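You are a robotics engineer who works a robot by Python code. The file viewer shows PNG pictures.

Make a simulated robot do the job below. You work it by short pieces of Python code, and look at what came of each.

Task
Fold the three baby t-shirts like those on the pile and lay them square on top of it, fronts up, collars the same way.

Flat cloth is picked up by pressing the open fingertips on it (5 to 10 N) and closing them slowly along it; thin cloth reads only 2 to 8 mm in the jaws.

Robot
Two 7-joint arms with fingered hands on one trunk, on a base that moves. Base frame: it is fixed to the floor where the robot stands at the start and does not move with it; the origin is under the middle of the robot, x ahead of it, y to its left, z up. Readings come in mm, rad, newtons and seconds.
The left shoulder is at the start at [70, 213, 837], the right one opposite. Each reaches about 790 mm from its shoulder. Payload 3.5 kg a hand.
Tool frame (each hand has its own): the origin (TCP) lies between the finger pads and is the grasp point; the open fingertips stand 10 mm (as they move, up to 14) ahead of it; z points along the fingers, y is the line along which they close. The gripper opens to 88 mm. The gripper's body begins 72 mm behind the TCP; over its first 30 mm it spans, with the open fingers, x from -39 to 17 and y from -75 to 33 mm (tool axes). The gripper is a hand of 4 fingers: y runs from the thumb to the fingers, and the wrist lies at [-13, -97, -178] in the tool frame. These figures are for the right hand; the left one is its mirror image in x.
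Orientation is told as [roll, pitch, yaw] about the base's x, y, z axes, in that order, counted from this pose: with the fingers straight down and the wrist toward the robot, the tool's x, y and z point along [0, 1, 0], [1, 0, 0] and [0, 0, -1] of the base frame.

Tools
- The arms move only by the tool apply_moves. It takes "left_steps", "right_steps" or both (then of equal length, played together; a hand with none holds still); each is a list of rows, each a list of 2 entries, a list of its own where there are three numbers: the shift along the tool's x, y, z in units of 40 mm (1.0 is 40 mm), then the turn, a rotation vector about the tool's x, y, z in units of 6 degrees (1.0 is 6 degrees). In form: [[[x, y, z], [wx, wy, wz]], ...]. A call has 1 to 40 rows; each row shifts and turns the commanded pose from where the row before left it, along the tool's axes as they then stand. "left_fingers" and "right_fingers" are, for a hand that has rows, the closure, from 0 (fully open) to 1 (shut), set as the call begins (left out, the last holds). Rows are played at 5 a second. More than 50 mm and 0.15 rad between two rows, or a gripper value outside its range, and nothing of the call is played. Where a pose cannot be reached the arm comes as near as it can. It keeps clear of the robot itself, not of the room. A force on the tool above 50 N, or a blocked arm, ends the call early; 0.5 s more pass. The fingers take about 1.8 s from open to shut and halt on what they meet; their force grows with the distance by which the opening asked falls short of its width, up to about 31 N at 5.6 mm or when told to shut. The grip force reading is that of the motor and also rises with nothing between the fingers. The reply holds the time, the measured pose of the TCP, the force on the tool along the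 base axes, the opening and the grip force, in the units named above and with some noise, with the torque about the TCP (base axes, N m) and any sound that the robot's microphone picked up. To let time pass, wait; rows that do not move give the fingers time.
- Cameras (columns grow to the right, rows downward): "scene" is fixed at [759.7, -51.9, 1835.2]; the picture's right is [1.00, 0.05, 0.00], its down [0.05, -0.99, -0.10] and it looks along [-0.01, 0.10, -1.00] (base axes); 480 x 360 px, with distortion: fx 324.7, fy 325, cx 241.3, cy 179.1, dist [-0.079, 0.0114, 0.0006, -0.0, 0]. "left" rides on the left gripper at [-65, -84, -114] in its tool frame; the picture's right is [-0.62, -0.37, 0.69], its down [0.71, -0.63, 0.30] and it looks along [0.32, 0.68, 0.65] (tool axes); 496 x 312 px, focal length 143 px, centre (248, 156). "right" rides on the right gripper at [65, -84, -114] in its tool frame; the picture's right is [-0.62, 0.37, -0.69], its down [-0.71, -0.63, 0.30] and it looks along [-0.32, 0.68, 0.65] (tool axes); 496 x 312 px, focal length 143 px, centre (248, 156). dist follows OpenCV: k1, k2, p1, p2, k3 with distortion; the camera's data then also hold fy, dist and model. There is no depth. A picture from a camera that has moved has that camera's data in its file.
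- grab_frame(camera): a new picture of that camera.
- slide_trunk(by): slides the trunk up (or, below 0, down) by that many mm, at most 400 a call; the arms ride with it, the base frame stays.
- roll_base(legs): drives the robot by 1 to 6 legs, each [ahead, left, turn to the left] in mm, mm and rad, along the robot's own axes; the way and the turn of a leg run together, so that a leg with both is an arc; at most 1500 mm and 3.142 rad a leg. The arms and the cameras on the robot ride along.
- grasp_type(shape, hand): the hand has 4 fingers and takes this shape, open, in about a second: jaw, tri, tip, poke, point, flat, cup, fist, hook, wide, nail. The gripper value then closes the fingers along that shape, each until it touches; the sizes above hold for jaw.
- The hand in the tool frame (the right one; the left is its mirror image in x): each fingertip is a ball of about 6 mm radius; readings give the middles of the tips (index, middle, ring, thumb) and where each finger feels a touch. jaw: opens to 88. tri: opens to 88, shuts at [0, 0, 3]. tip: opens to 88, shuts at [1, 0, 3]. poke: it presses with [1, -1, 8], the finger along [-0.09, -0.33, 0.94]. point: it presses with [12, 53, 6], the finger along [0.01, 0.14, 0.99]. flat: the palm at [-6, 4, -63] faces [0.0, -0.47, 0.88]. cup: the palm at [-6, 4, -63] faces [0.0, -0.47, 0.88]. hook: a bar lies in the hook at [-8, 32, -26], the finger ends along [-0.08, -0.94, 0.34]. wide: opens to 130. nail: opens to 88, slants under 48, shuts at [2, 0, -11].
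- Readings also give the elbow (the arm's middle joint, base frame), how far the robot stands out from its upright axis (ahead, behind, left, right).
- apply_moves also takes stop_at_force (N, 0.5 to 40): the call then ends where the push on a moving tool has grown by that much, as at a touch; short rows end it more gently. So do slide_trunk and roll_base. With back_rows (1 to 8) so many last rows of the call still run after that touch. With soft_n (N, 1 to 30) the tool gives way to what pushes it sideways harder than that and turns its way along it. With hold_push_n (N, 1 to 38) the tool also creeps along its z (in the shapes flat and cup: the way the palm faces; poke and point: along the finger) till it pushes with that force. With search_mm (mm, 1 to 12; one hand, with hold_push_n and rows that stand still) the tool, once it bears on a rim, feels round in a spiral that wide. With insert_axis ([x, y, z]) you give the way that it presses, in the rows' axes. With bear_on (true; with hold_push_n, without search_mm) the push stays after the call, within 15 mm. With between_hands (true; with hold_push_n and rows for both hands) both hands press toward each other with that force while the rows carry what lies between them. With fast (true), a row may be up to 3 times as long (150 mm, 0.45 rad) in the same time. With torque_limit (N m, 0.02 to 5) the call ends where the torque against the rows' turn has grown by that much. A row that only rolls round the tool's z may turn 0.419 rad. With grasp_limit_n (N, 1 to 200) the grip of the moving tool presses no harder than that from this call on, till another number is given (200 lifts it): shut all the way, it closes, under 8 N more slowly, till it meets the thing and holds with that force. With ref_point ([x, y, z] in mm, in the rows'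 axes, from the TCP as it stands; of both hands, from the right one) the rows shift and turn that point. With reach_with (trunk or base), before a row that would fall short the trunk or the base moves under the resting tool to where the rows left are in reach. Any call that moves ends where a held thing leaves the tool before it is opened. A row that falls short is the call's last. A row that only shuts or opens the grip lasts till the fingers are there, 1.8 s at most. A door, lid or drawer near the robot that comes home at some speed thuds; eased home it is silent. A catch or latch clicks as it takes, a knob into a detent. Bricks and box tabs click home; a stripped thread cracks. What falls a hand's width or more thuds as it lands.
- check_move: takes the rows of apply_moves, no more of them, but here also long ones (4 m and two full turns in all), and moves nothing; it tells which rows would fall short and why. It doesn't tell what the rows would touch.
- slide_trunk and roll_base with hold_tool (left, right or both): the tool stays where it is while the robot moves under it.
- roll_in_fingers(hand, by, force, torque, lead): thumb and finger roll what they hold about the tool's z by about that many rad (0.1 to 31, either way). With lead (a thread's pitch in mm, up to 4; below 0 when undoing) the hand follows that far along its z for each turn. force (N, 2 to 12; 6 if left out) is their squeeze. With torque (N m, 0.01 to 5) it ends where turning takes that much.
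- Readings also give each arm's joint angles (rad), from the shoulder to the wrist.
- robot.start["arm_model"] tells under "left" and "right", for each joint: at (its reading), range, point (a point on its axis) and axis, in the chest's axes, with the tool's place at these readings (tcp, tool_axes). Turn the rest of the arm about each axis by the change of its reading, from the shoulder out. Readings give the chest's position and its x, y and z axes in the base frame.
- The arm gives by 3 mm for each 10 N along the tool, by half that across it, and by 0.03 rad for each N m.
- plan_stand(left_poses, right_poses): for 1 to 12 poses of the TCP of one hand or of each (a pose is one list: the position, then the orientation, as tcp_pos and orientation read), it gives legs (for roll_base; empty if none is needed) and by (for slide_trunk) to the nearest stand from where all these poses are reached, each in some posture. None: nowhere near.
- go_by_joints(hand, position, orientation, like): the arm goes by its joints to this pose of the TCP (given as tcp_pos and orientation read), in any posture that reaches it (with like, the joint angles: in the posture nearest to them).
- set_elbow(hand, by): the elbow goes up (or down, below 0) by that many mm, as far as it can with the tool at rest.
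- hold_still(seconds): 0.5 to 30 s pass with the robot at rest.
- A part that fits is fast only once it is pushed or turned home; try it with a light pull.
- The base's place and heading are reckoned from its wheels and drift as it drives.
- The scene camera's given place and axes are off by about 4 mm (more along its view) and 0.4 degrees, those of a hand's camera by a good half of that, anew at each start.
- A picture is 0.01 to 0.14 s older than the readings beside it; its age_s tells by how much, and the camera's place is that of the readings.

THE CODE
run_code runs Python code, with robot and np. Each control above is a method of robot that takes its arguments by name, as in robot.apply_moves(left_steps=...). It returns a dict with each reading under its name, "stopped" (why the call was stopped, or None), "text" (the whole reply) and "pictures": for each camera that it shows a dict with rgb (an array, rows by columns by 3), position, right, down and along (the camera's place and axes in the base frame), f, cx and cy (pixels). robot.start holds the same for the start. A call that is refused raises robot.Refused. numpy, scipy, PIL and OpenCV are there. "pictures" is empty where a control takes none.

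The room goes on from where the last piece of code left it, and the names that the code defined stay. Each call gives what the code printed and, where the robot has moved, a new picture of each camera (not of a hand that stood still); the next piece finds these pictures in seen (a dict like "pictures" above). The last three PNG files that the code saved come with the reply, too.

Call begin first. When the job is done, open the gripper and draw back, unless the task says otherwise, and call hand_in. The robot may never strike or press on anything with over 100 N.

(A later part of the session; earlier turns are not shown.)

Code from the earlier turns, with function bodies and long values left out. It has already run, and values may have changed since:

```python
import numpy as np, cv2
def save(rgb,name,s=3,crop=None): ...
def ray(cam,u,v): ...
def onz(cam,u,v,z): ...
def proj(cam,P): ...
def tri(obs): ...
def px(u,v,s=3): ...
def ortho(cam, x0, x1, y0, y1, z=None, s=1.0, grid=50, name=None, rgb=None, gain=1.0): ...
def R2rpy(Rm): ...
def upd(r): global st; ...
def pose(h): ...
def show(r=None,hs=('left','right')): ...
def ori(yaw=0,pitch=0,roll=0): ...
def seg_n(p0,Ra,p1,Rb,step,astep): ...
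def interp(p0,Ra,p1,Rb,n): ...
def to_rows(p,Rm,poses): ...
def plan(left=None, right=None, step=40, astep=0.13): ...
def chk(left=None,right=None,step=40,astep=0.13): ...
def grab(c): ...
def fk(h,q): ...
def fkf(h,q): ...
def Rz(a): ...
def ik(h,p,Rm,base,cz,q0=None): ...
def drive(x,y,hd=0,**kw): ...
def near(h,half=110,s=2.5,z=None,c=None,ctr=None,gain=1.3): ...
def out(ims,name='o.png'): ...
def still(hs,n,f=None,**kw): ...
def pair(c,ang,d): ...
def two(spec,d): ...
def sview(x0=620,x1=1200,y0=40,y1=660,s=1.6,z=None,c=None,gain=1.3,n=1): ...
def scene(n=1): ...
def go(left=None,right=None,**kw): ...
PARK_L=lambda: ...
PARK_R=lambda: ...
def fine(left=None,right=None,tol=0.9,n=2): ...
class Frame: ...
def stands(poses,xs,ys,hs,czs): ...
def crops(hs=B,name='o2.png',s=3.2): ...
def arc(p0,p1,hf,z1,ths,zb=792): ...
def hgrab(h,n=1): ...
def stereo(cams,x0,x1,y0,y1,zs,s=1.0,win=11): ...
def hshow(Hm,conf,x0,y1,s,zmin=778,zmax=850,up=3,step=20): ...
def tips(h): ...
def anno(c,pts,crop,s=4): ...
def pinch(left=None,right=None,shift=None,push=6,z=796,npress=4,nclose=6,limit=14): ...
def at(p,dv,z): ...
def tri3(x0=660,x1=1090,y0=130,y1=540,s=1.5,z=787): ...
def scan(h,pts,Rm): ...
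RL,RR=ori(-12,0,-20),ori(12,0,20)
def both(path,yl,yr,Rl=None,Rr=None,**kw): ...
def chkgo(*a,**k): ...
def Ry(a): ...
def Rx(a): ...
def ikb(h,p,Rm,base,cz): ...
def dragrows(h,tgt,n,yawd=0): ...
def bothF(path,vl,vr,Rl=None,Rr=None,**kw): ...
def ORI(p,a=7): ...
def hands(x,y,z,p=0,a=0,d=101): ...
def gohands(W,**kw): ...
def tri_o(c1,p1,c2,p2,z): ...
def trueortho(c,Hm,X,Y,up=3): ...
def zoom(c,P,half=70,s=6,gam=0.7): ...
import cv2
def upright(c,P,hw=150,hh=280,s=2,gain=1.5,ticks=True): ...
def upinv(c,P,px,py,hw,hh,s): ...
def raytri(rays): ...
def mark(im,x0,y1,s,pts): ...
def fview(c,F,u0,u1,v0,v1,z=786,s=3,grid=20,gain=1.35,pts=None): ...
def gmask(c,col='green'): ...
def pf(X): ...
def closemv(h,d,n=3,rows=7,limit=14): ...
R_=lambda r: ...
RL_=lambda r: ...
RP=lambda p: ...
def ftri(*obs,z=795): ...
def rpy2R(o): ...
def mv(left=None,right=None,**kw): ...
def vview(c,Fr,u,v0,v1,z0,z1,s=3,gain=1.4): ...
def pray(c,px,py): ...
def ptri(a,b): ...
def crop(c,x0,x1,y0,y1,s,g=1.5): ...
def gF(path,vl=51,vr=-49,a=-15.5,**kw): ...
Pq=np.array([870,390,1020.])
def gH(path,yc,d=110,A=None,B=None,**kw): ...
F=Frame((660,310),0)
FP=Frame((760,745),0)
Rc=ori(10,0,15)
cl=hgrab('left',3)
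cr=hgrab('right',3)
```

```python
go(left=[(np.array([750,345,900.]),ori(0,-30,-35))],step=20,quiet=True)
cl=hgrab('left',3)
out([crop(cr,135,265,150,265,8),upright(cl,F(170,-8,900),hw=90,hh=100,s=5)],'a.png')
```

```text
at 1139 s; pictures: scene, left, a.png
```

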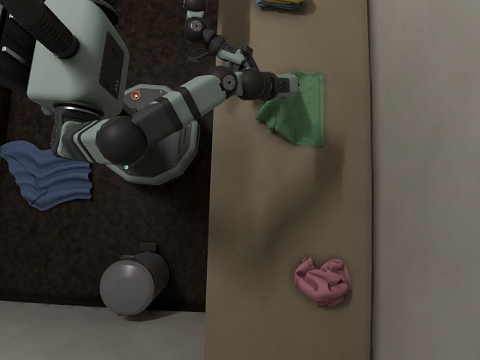

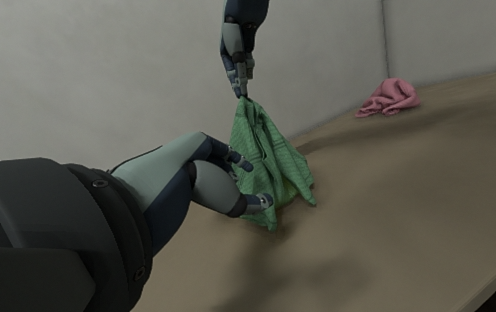

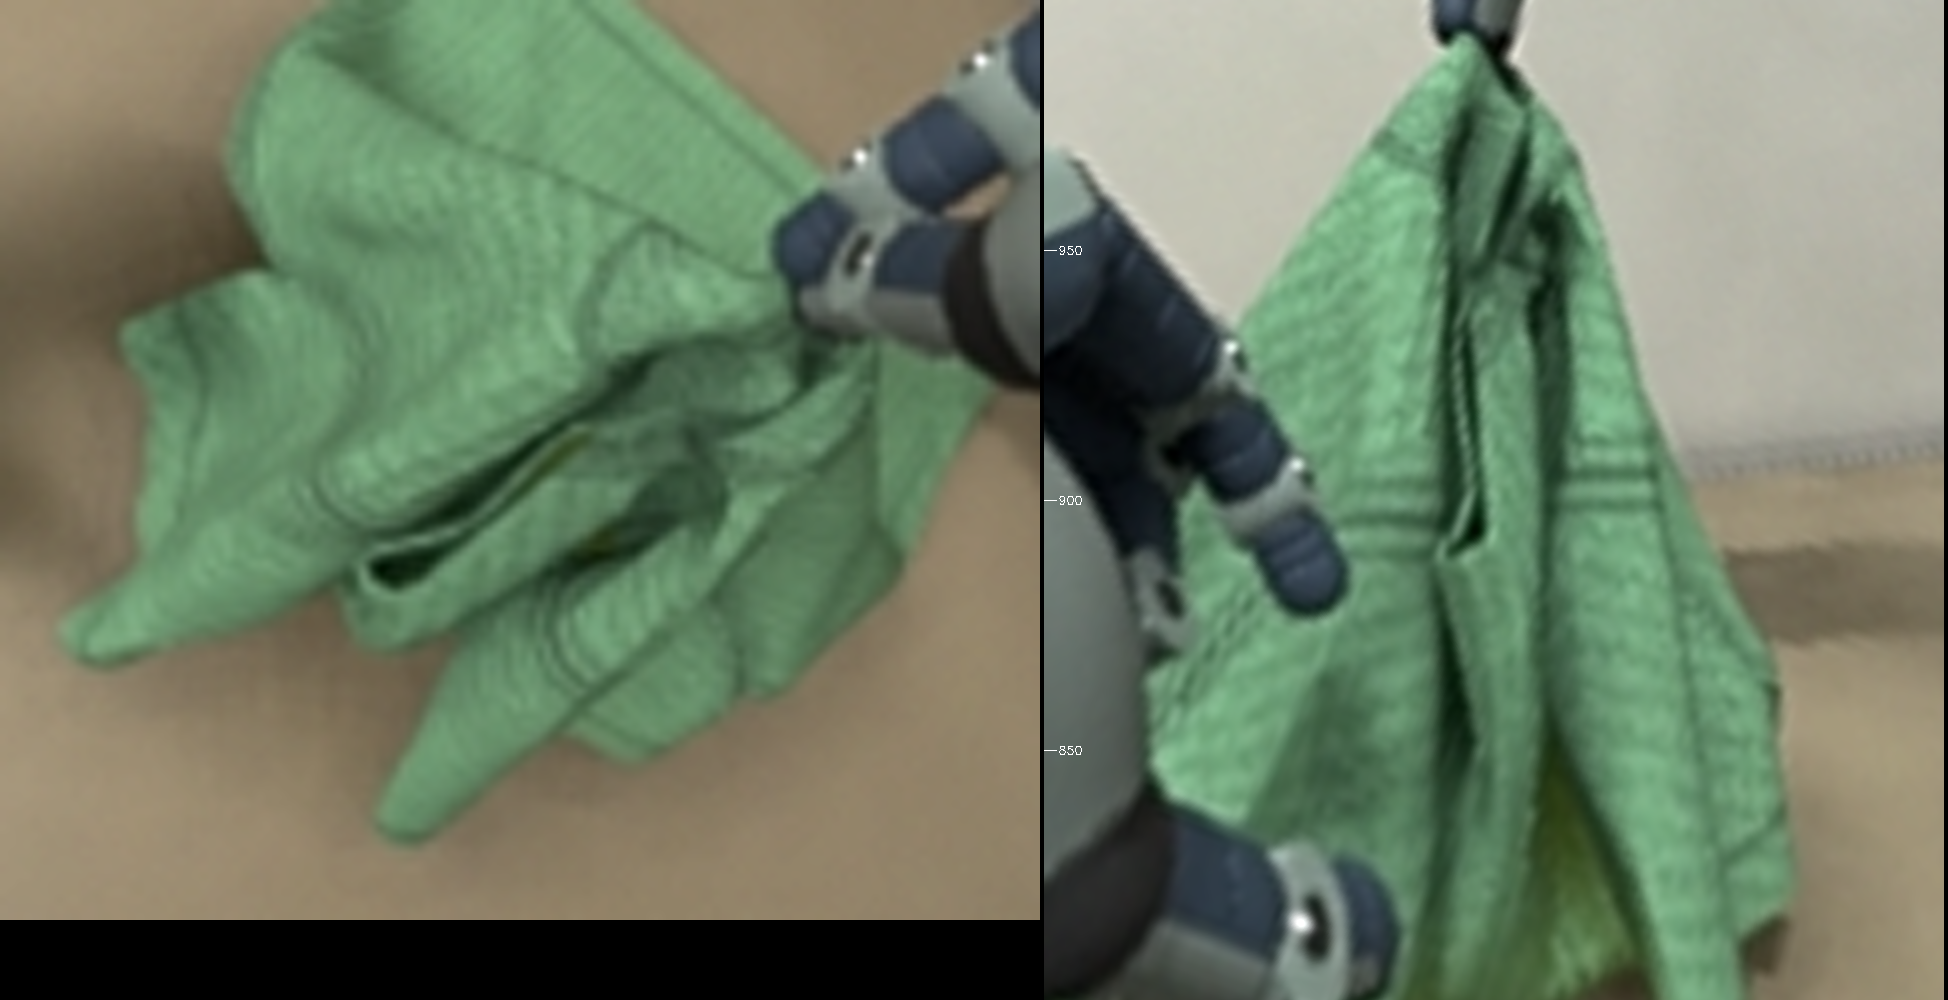

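```python
go(left=[(np.array([740,450,960.]),RL)],step=30,quiet=True)
go(right=[(F(140,-8,930),Rc),(F(85,-8,850),Rc),(F(60,-8,805),Rc)],step=20,quiet=True)
still(('right',),3,f=0.74)
go(right=[(F(60,-8,850),Rc),(np.array([740,170,940.]),RR)],step=30,quiet=True)
drive(410,590,0)
for yw in (-88,-80,-70):
    Rk=ori(yw,0,0); t=chk(right=[(np.array([900,430,900.]),ori(-30,0,10)),(np.array([990,415,860.]),Rk),(np.array([990,415,795.]),Rk)])['text']; print(yw,t[:200])
out([sview(620,1100,100,540,s=2,z=785)],'a.png')
```

```text
base [415.2, 591.7, 0.001] None
-88 every row is in reach
right fingertips at the last pose, as now bent (base frame): [[990.0, 396.0, 792.0], [983.0, 417.0, 835.0], [969.0, 420.0, 842.0], [989.0, 433.0, 793.0]]
-80 every row is in reach
right fingertips at the last pose, as now bent (base frame): [[993.0, 397.0, 792.0], [982.0, 416.0, 835.0], [968.0, 416.0, 842.0], [987.0, 433.0, 793.0]]
-70 every row is in reach
right fingertips at the last pose, as now bent (base frame): [[996.0, 397.0, 792.0], [982.0, 415.0, 835.0], [968.0, 413.0, 842.0], [983.0, 432.0, 793.0]]
at 1150 s; pictures: scene, right, left, a.png
```

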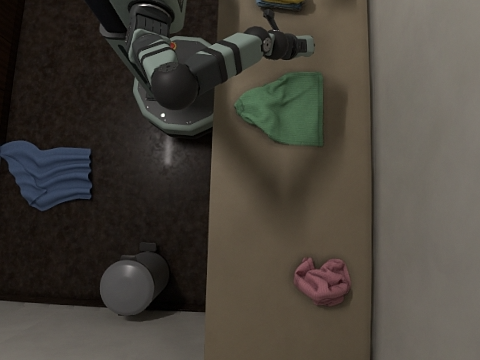

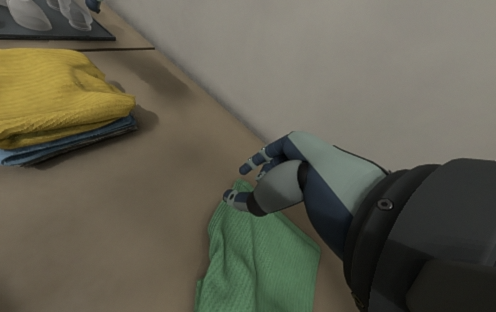

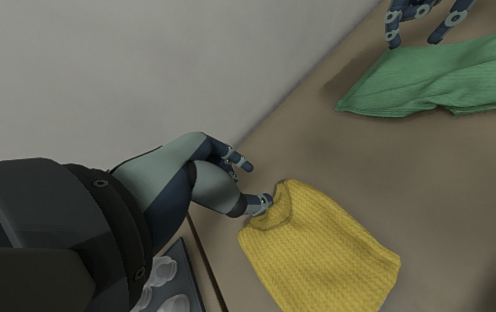

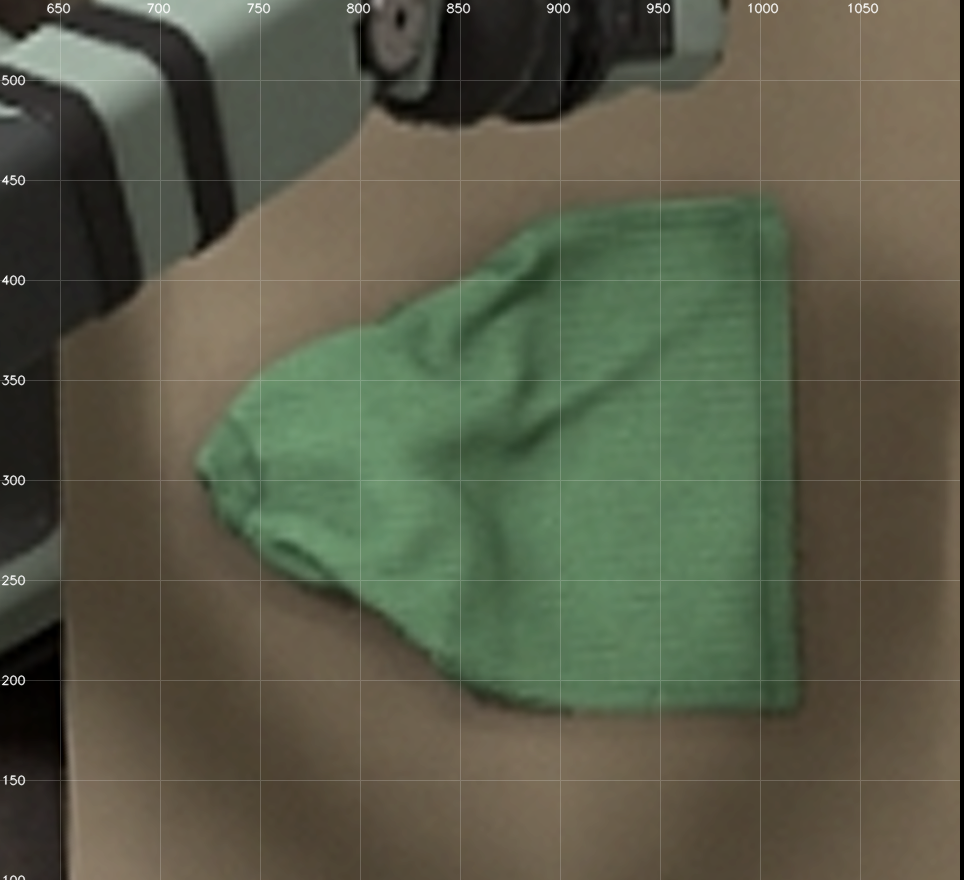

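```python
Rk=ori(-86,0,0)
go(left=[(np.array([880,650,980.]),ori(-12,0,-20)),(np.array([860,650,980.]),ori(-12,0,-20))],right=[(np.array([930,430,900.]),ori(-30,0,10)),(np.array([995,418,830.]),Rk)],step=30,rf=0.75,quiet=True); show()
cl=hgrab('left',2); cr=hgrab('right',2)
W=Frame((0,0),0)
out([fview(cr,W,940,1060,370,480,z=785,s=7,grid=10,pts=tips('right')),fview(cl,W,940,1060,370,480,z=785,s=7,grid=10,pts=tips('right'))],'a.png')
```

```text
t 1153.5 stopped None base [415.3, 591.8, 0.001] chestz 1047.0
  left [862.0, 649.4, 980.8] [-19.8  -0.1 -12. ] F [0.1, 0.1, -0.6] w 34.0 g 0.0
  right [996.8, 417.2, 830.7] [  0.1   0.  -86.1] F [0.3, 0.4, 0.3] w 22.3 g 0.1
at 1154 s; pictures: scene, right, left, a.png
```

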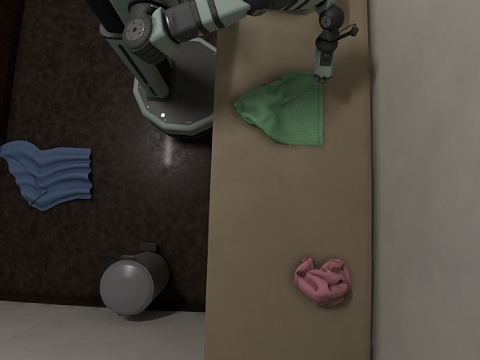

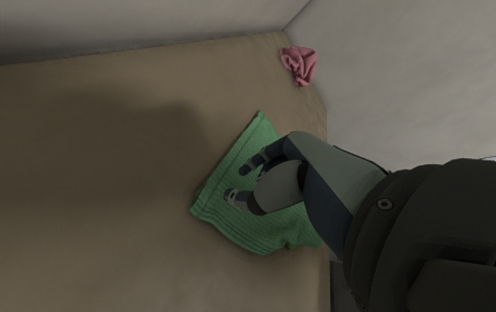

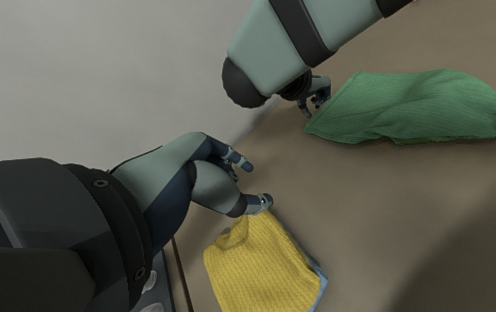

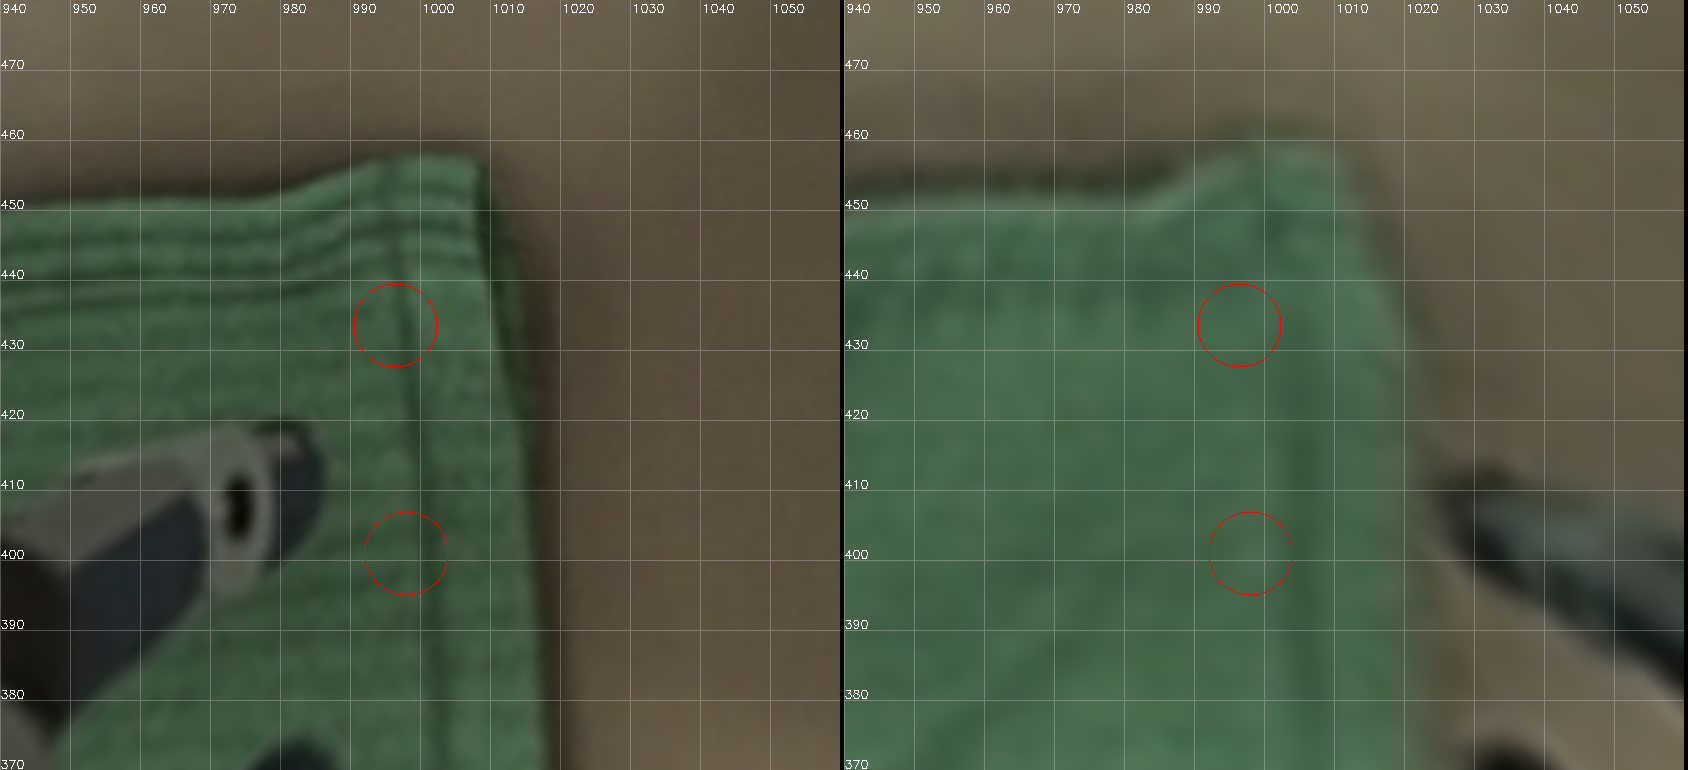

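```python
pinch(right=(np.array([999,435.]),Rk),push=7,z=793.5)
go(right=[(np.array([990,425,850.]),Rk)],step=15,quiet=True)
cl=hgrab('left',2); cr=hgrab('right',2)
out([cv2.resize(cl['rgb'],None,fx=2,fy=2),cv2.resize(cr['rgb'],None,fx=2,fy=2)],'c.png')
```

```text
t 1156.5 stopped None base [415.3, 591.8, 0.001] chestz 1048.0
  right [999.9, 434.7, 790.6] [  0.3  -0.1 -85.8] F [-0.4, 0.4, 9.6] w 21.4 g 0.0
t 1158.2 stopped None base [415.3, 591.8, 0.001] chestz 1047.9
  right [1001.2, 433.9, 792.2] [  0.3  -0.2 -85.7] F [0.2, 0.3, 7.2] w 0.1 g 13.9
[[[0.6, 6.2, 3.9], [-0.4, -6.3, 2.6]]]
at 1160 s; pictures: scene, right, c.png
```

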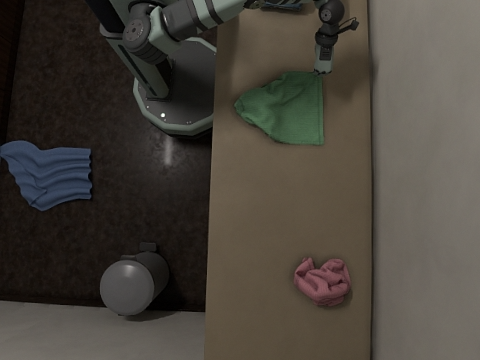

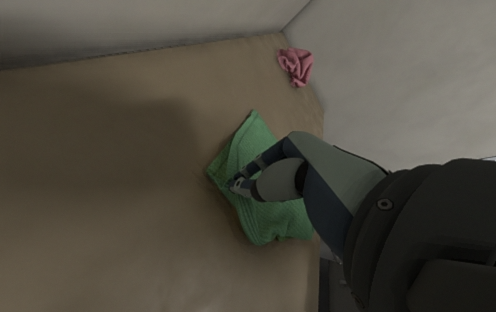

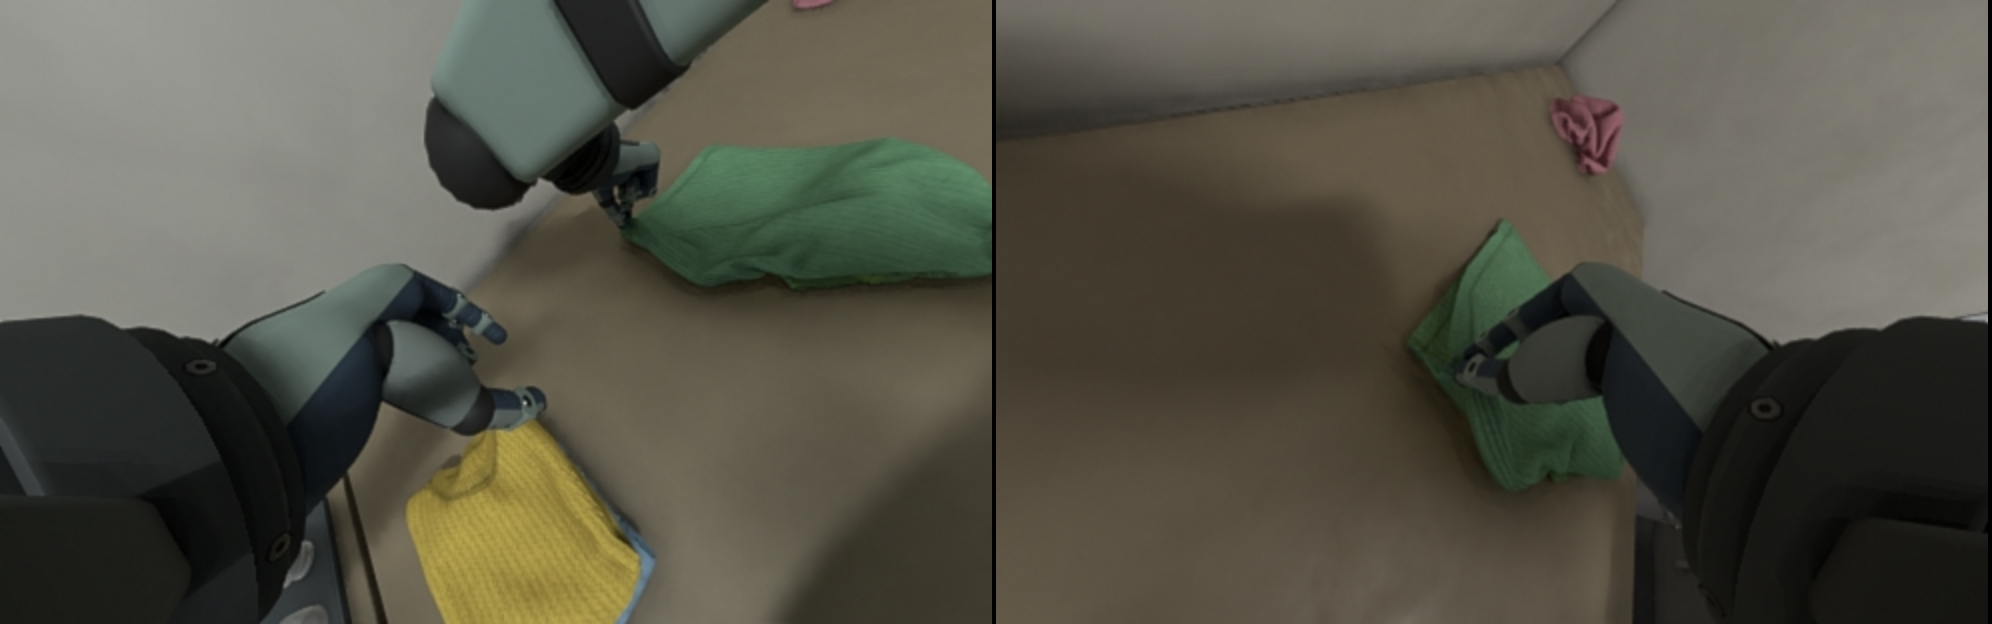

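```python
go(left=[(np.array([860,700,980.]),RL),(np.array([880,760,980.]),RL)],right=[(np.array([960,410,940.]),ori(-70,0,5)),(np.array([925,440,1030.]),ori(-35,0,25))],step=20,quiet=True)
upd(robot.slide_trunk(by=200))
drive(330,400,0); upd(robot.hold_still(seconds=2)); show()
cl=hgrab('left',2); cr=hgrab('right',2)
out([cv2.resize(cl['rgb'],None,fx=2,fy=2),cv2.resize(cr['rgb'],None,fx=2,fy=2)],'c.png')
```

```text
base [327.8, 400.0, 0.006] None
t 1172.5 stopped None base [327.8, 400.1, 0.006] chestz 1251.0
  left [796.3, 568.4, 1180.4] [-20.2  -0.1 -12. ] F [1.0, -0.7, 0.6] w 34.0 g 0.0
  right [837.7, 248.0, 1227.1] [ 25.2   0.1 -35.2] F [-0.4, -0.5, -0.5] w 0.1 g 14.0
at 1173 s; pictures: scene, right, left, c.png
```

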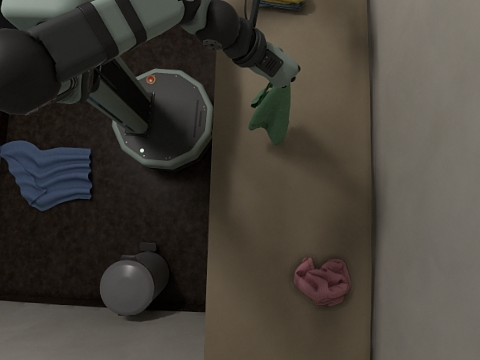

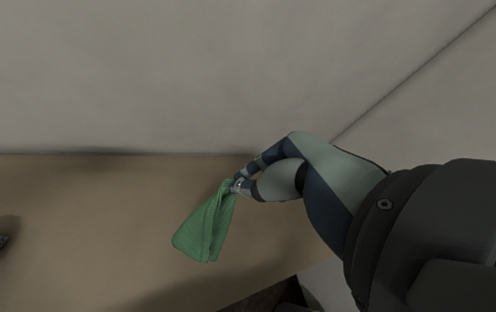

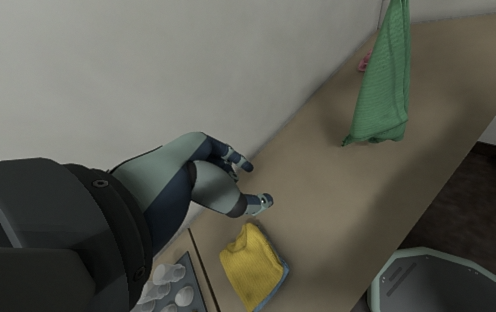

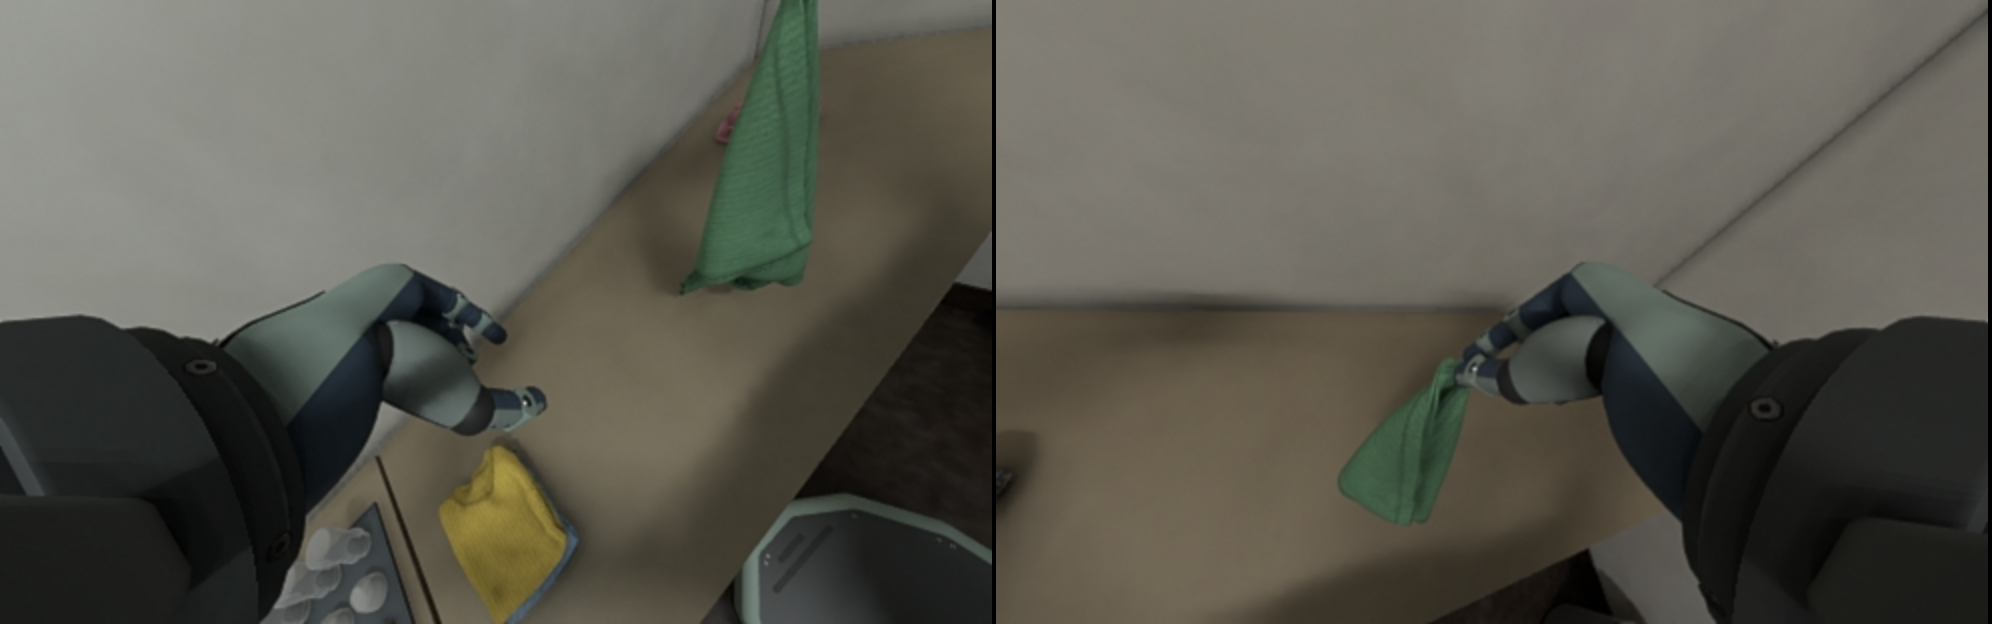

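```python
print(raytri([pray(cl,403,120),pray(cr,204,262)]))
Rr_=ori(-80,-5,15); Pr_=np.array([870,320,1232.]); Rl_=ori(35,0,-60)
go(left=[(np.array([810,520,1080.]),ori(0,0,-45)),(np.array([810,480,1020.]),Rl_)],right=[(np.array([855,285,1230.]),ori(-58,0,20)),(Pr_,Rr_)],step=18,astep=0.08,quiet=True); upd(robot.hold_still(seconds=3)); show()
cl=hgrab('left',2); cr=hgrab('right',2)
Pq=np.array([860,350,1020.])
out([upright(cl,Pq,hw=110,hh=120,s=4),crop(cr,120,300,150,310,5.5)],'a.png')
out([cv2.resize(cl['rgb'],None,fx=2,fy=2),cv2.resize(cr['rgb'],None,fx=2,fy=2)],'c.png')
```

```text
(array([780.9, 256.2, 988.2]), [1.8, 1.8])
NOT MOVED: right hand would fall short: row 9, 10 (row 9: the arm would meet the robot's body; short by 6.0 mm and 0.052 rad; no clear posture reaches the last pose from here; it does with the base 100.0 mm ahead and 0.0 to the left; it does with the tool turned by [0.244, 0.052, 0.07] rad about the base axes; with reach_with the robot looks for a place from which the rows are in reach)
left fingertips at the last pose, as now bent (base frame): [[830.0, 490.0, 1019.0], [785.0, 508.0, 1034.0], [775.0, 517.0, 1026.0], [791.0, 463.0, 1019.0]]
right fingertips at the last pose, as now bent (base frame): [[873.0, 316.0, 1230.0], [850.0, 323.0, 1279.0], [835.0, 322.0, 1281.0], [869.0, 326.0, 1230.0]]
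Traceback (most recent call last):
  File "code247", line 3, in <module>
    go(left=[(np.array([810,520,1080.]),ori(0,0,-45)),(np.array([810,480,1020.]),Rl_)],right=[(np.array([855,285,1230.]),ori(-58,0,20)),(Pr_,Rr_)],step=18,astep=0.08,quiet=True); upd(robot.hold_still(seconds=3)); show()
    ~~^^^^^^^^^^^^^^^^^^^^^^^^^^^^^^^^^^^^^^^^^^^^^^^^^^^^^^^^^^^^^^^^^^^^^^^^^^^^^^^^^^^^^^^^^^^^^^^^^^^^^^^^^^^^^^^^^^^^^^^^^^^^^^^^^^^^^^^^^^^^^^^^^^^^^^^^^^^^^^^^^^^^^^^^^^^
  File "code23", line 3, in go
    def go(left=None,right=None,**kw): return _go(left,right,**kw)
                                              ~~~^^^^^^^^^^^^^^^^^
  File "code18", line 12, in go
    if not c.startswith('every'): print('NOT MOVED:',c); raise RuntimeError('unreachable')
                                                         ^^^^^^^^^^^^^^^^^^^^^^^^^^^^^^^^^
RuntimeError: unreachable
at 1176 s; pictures: scene
```

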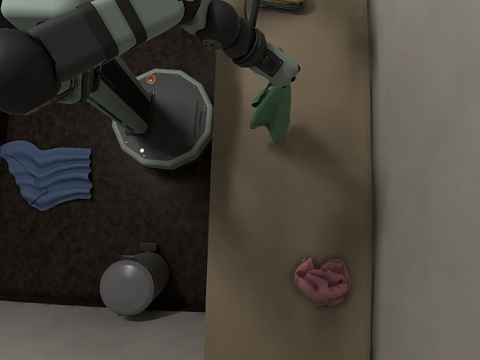

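```python
for Pr_,Rr_ in ((np.array([850,320,1232.]),ori(-76,-5,20)),(np.array([850,300,1232.]),ori(-75,-10,20)),(np.array([850,280,1232.]),ori(-70,-10,20))):
    t=chk(right=[(np.array([845,285,1230.]),ori(-58,0,20)),(Pr_,Rr_)])['text']; print(t[:80])
    if t.startswith('every'): break
go(left=[(np.array([810,520,1080.]),ori(0,0,-45)),(np.array([810,480,1020.]),Rl_)],right=[(np.array([845,285,1230.]),ori(-58,0,20)),(Pr_,Rr_)],step=18,astep=0.08,quiet=True); upd(robot.hold_still(seconds=3)); show()
cl=hgrab('left',2); cr=hgrab('right',2)
Pq=np.array([840,350,1020.])
out([upright(cl,Pq,hw=110,hh=120,s=4),crop(cr,120,300,150,310,5.5)],'a.png')
out([cv2.resize(cl['rgb'],None,fx=2,fy=2),cv2.resize(cr['rgb'],None,fx=2,fy=2)],'c.png')
```

```text
every row is in reach
right fingertips at the last pose, as now bent (base frame
t 1186.1 stopped None base [327.8, 400.1, 0.006] chestz 1249.8
  left [809.3, 480.0, 1019.1] [-59.7  -0.3  35.1] F [0.3, -1.2, -0.3] w 34.0 g 0.0
  right [850.9, 320.7, 1233.0] [ 19.9  -5.2 -76. ] F [-0.1, -0.4, -0.5] w 0.1 g 14.0
at 1186 s; pictures: scene, right, left, a.png, c.png
```

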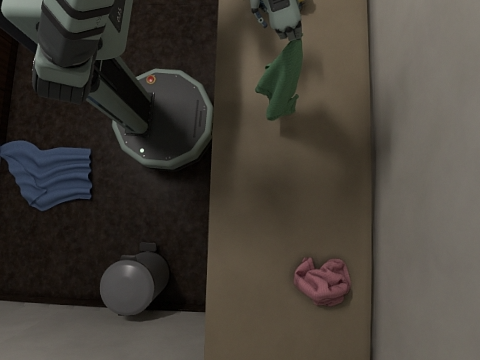

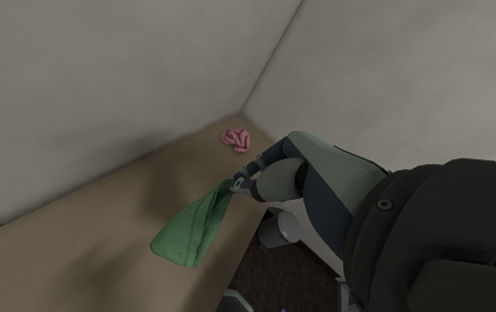

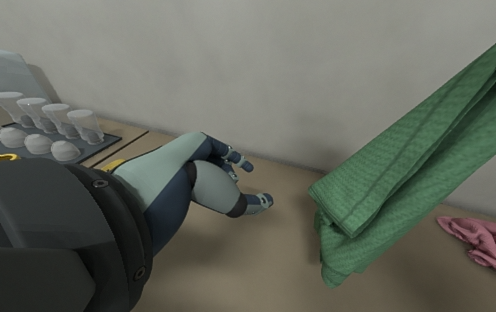

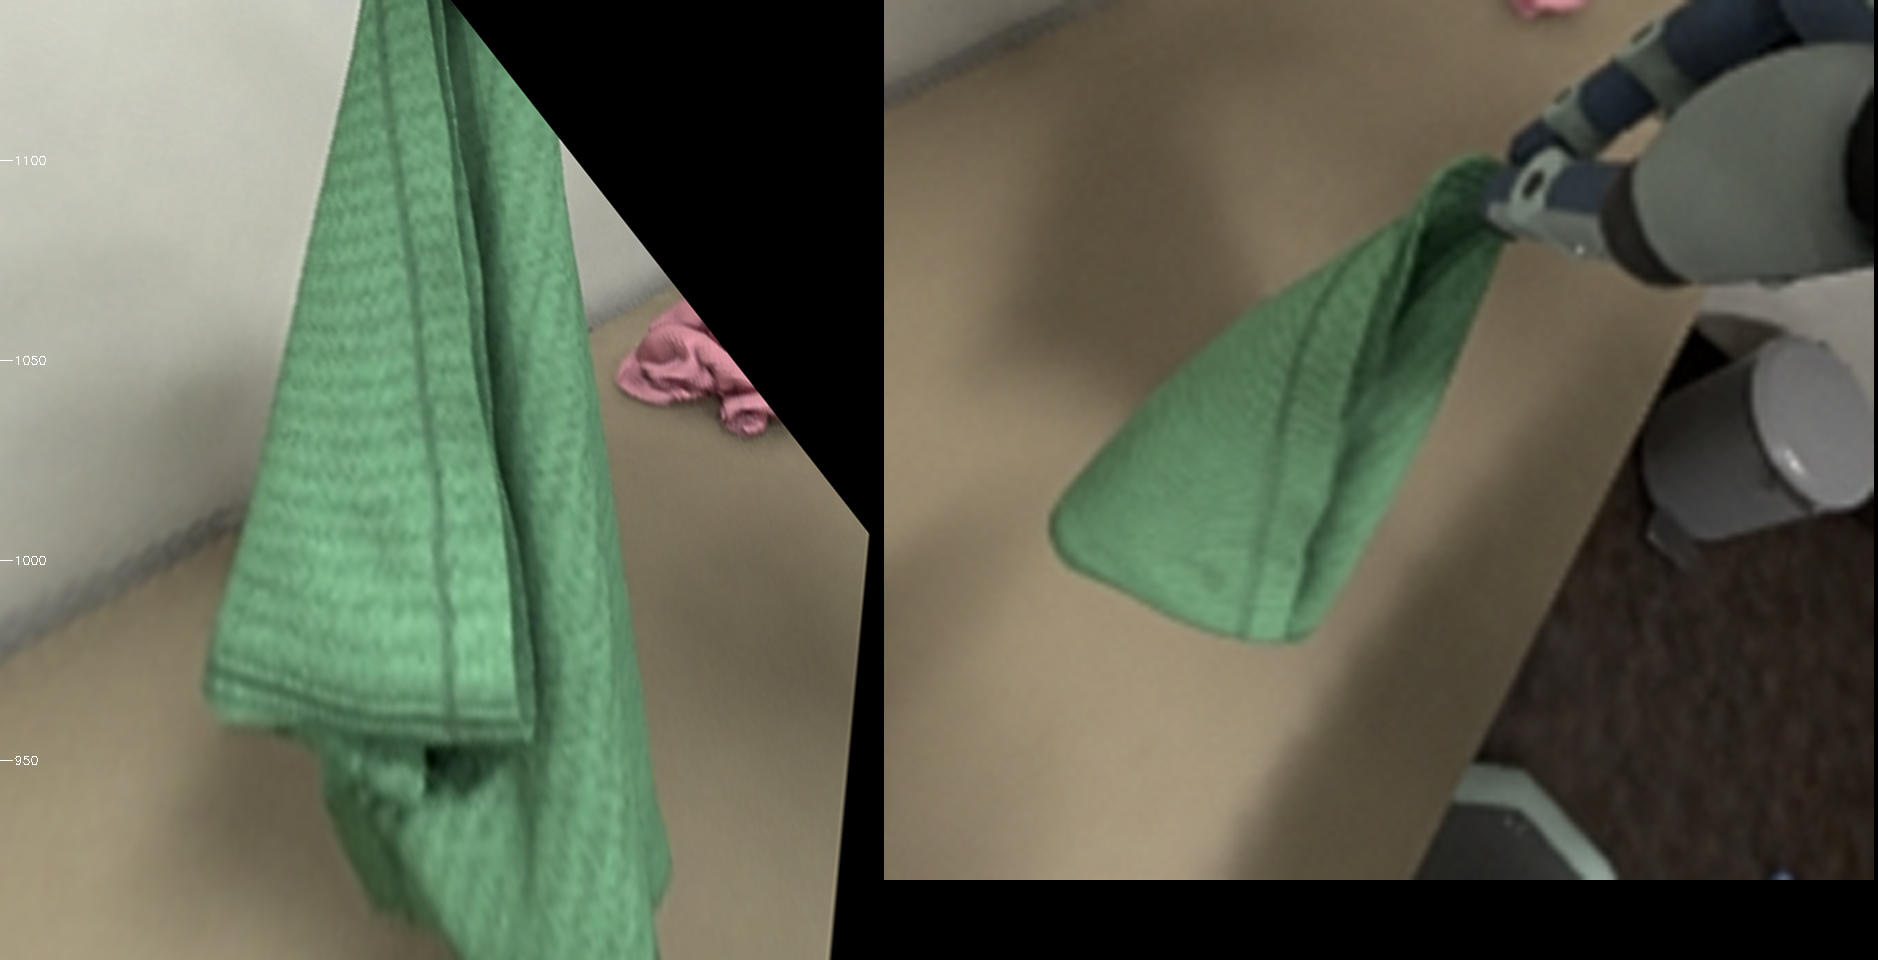

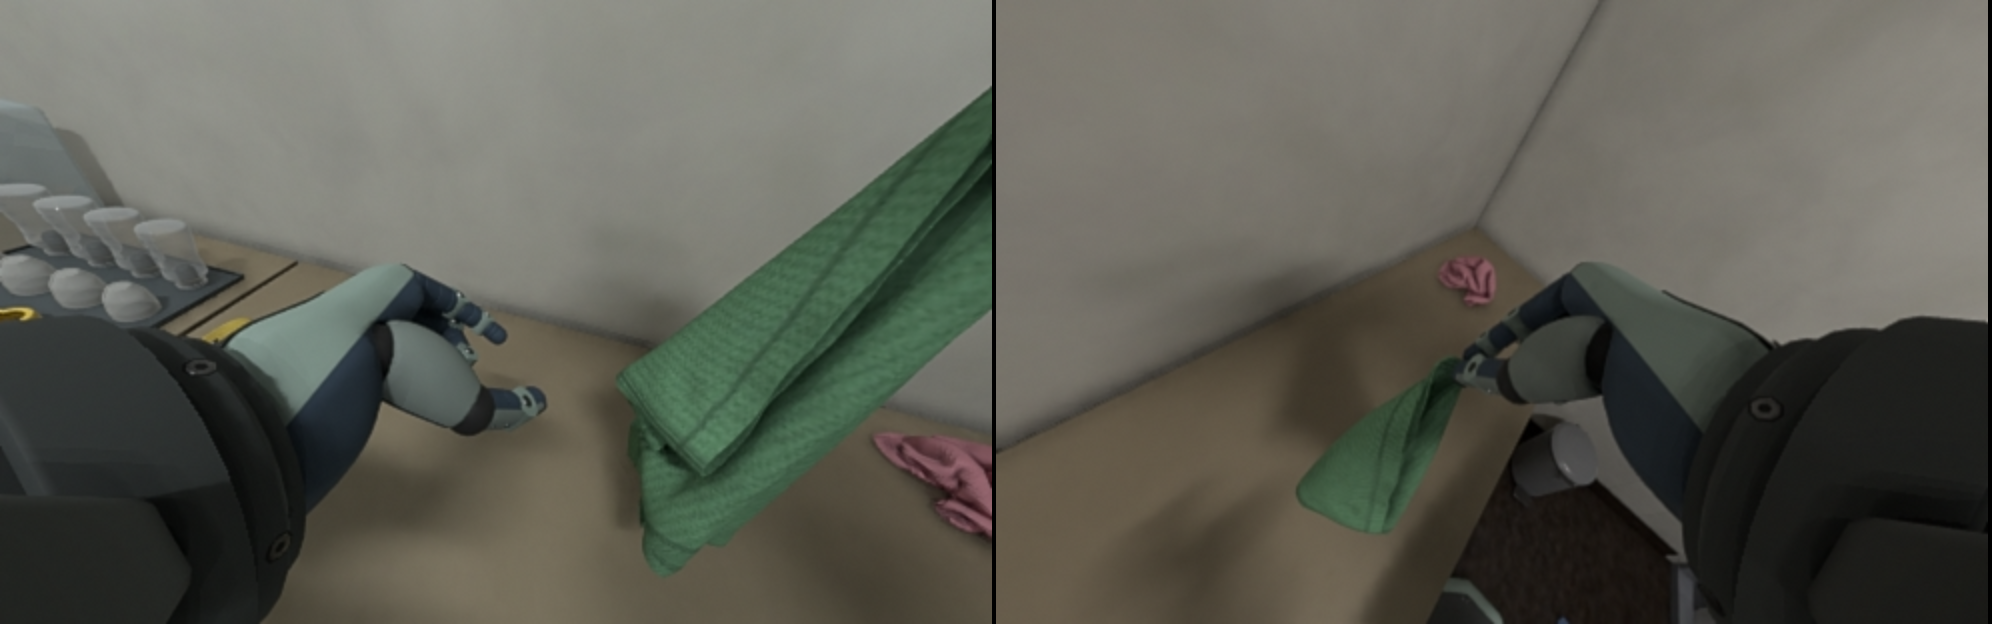

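```python
print(raytri([upinv(cl,Pq,528,738,110,120,4),pray(cr,196,266)]))
print(raytri([upinv(cl,Pq,450,730,110,120,4),pray(cr,120+(1245-884)/5.5,150+636/5.5)]))
print(raytri([upinv(cl,Pq,207,690,110,120,4),pray(cr,150.5,245.5)]))
print(raytri([upinv(cl,Pq,500,490,110,120,4),pray(cr,120+(1335-884)/5.5,150+490/5.5)]))
print(cl['position'],cr['position'])
out([ortho(scene(3),740,940,200,420,s=4,z=1000,gain=1.4)],'a.png')
```

```text
(array([804.3, 354.3, 982.7]), [3.4, 3.4])
(array([819.4, 364.8, 980.8]), [1.8, 1.8])
(array([899. , 381. , 950.4]), [0.7, 0.7])
(array([ 834.6,  324.3, 1010.8]), [6.3, 6.3])
[ 702.7  485.7 1133.2] [ 851.5  418.3 1356.2]
at 1186 s; pictures: a.png
```

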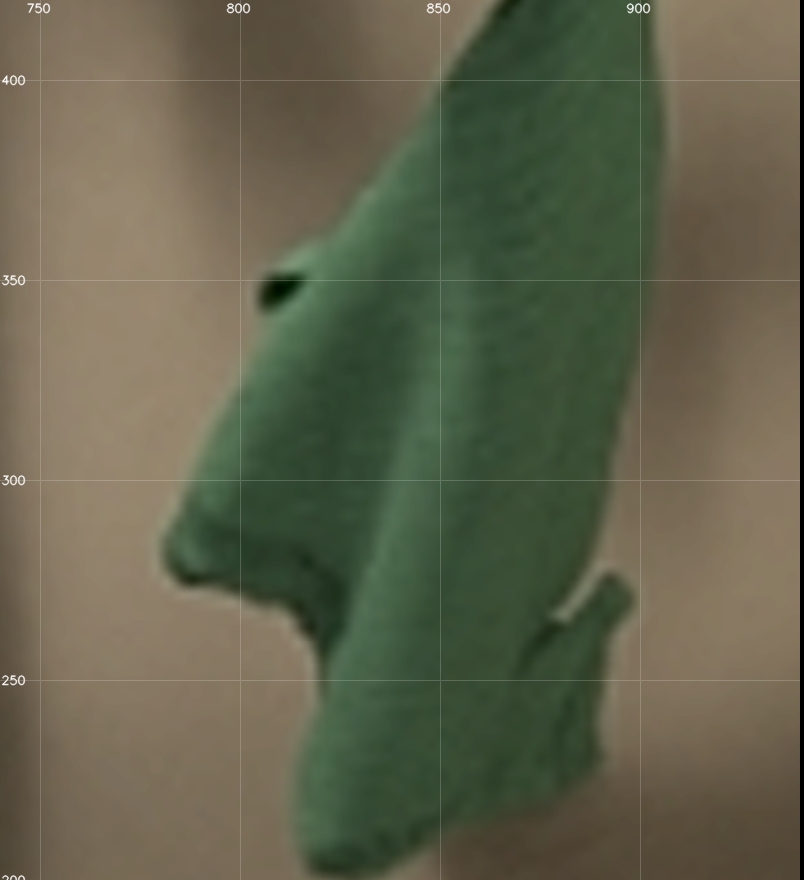

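```python
Pr_=np.array([775,260,1232.])
seq=[(np.array([830,270,1232.]),ori(-40,0,20)),(Pr_,ori(10,0,20)),(Pr_,ori(60,-8,18)),(Pr_,ori(110,-10,12)),(Pr_,ori(140,-5,5)),(Pr_,ori(170,0,0)),(Pr_,ori(195,0,0))]
go(left=[(np.array([790,540,1040.]),ori(10,0,-55))],step=25,quiet=True)
for s_ in (seq[:3],seq[3:5],seq[5:]):
    go(right=s_,step=20,astep=0.13,quiet=True)
upd(robot.hold_still(seconds=3)); show()
cl=hgrab('left',2); cr=hgrab('right',2)
Pq=np.array([780,300,1020.])
out([upright(cl,Pq,hw=110,hh=120,s=4),crop(cr,120,300,150,310,5.5)],'a.png')
out([cv2.resize(cl['rgb'],None,fx=2,fy=2),cv2.resize(cr['rgb'],None,fx=2,fy=2)],'c.png')
```

```text
t 1200.7 stopped None base [327.8, 400.1, 0.006] chestz 1251.2
  left [789.5, 541.1, 1041.6] [-55.1   0.2   9.9] F [0.1, -0.5, -1.6] w 34.0 g 0.1
  right [774.6, 260.3, 1231.3] [ 0.000e+00  1.000e-01 -1.648e+02] F [0.3, -0.2, 0.5] w 0.1 g 13.7
at 1201 s; pictures: scene, right, left, a.png, c.png
```

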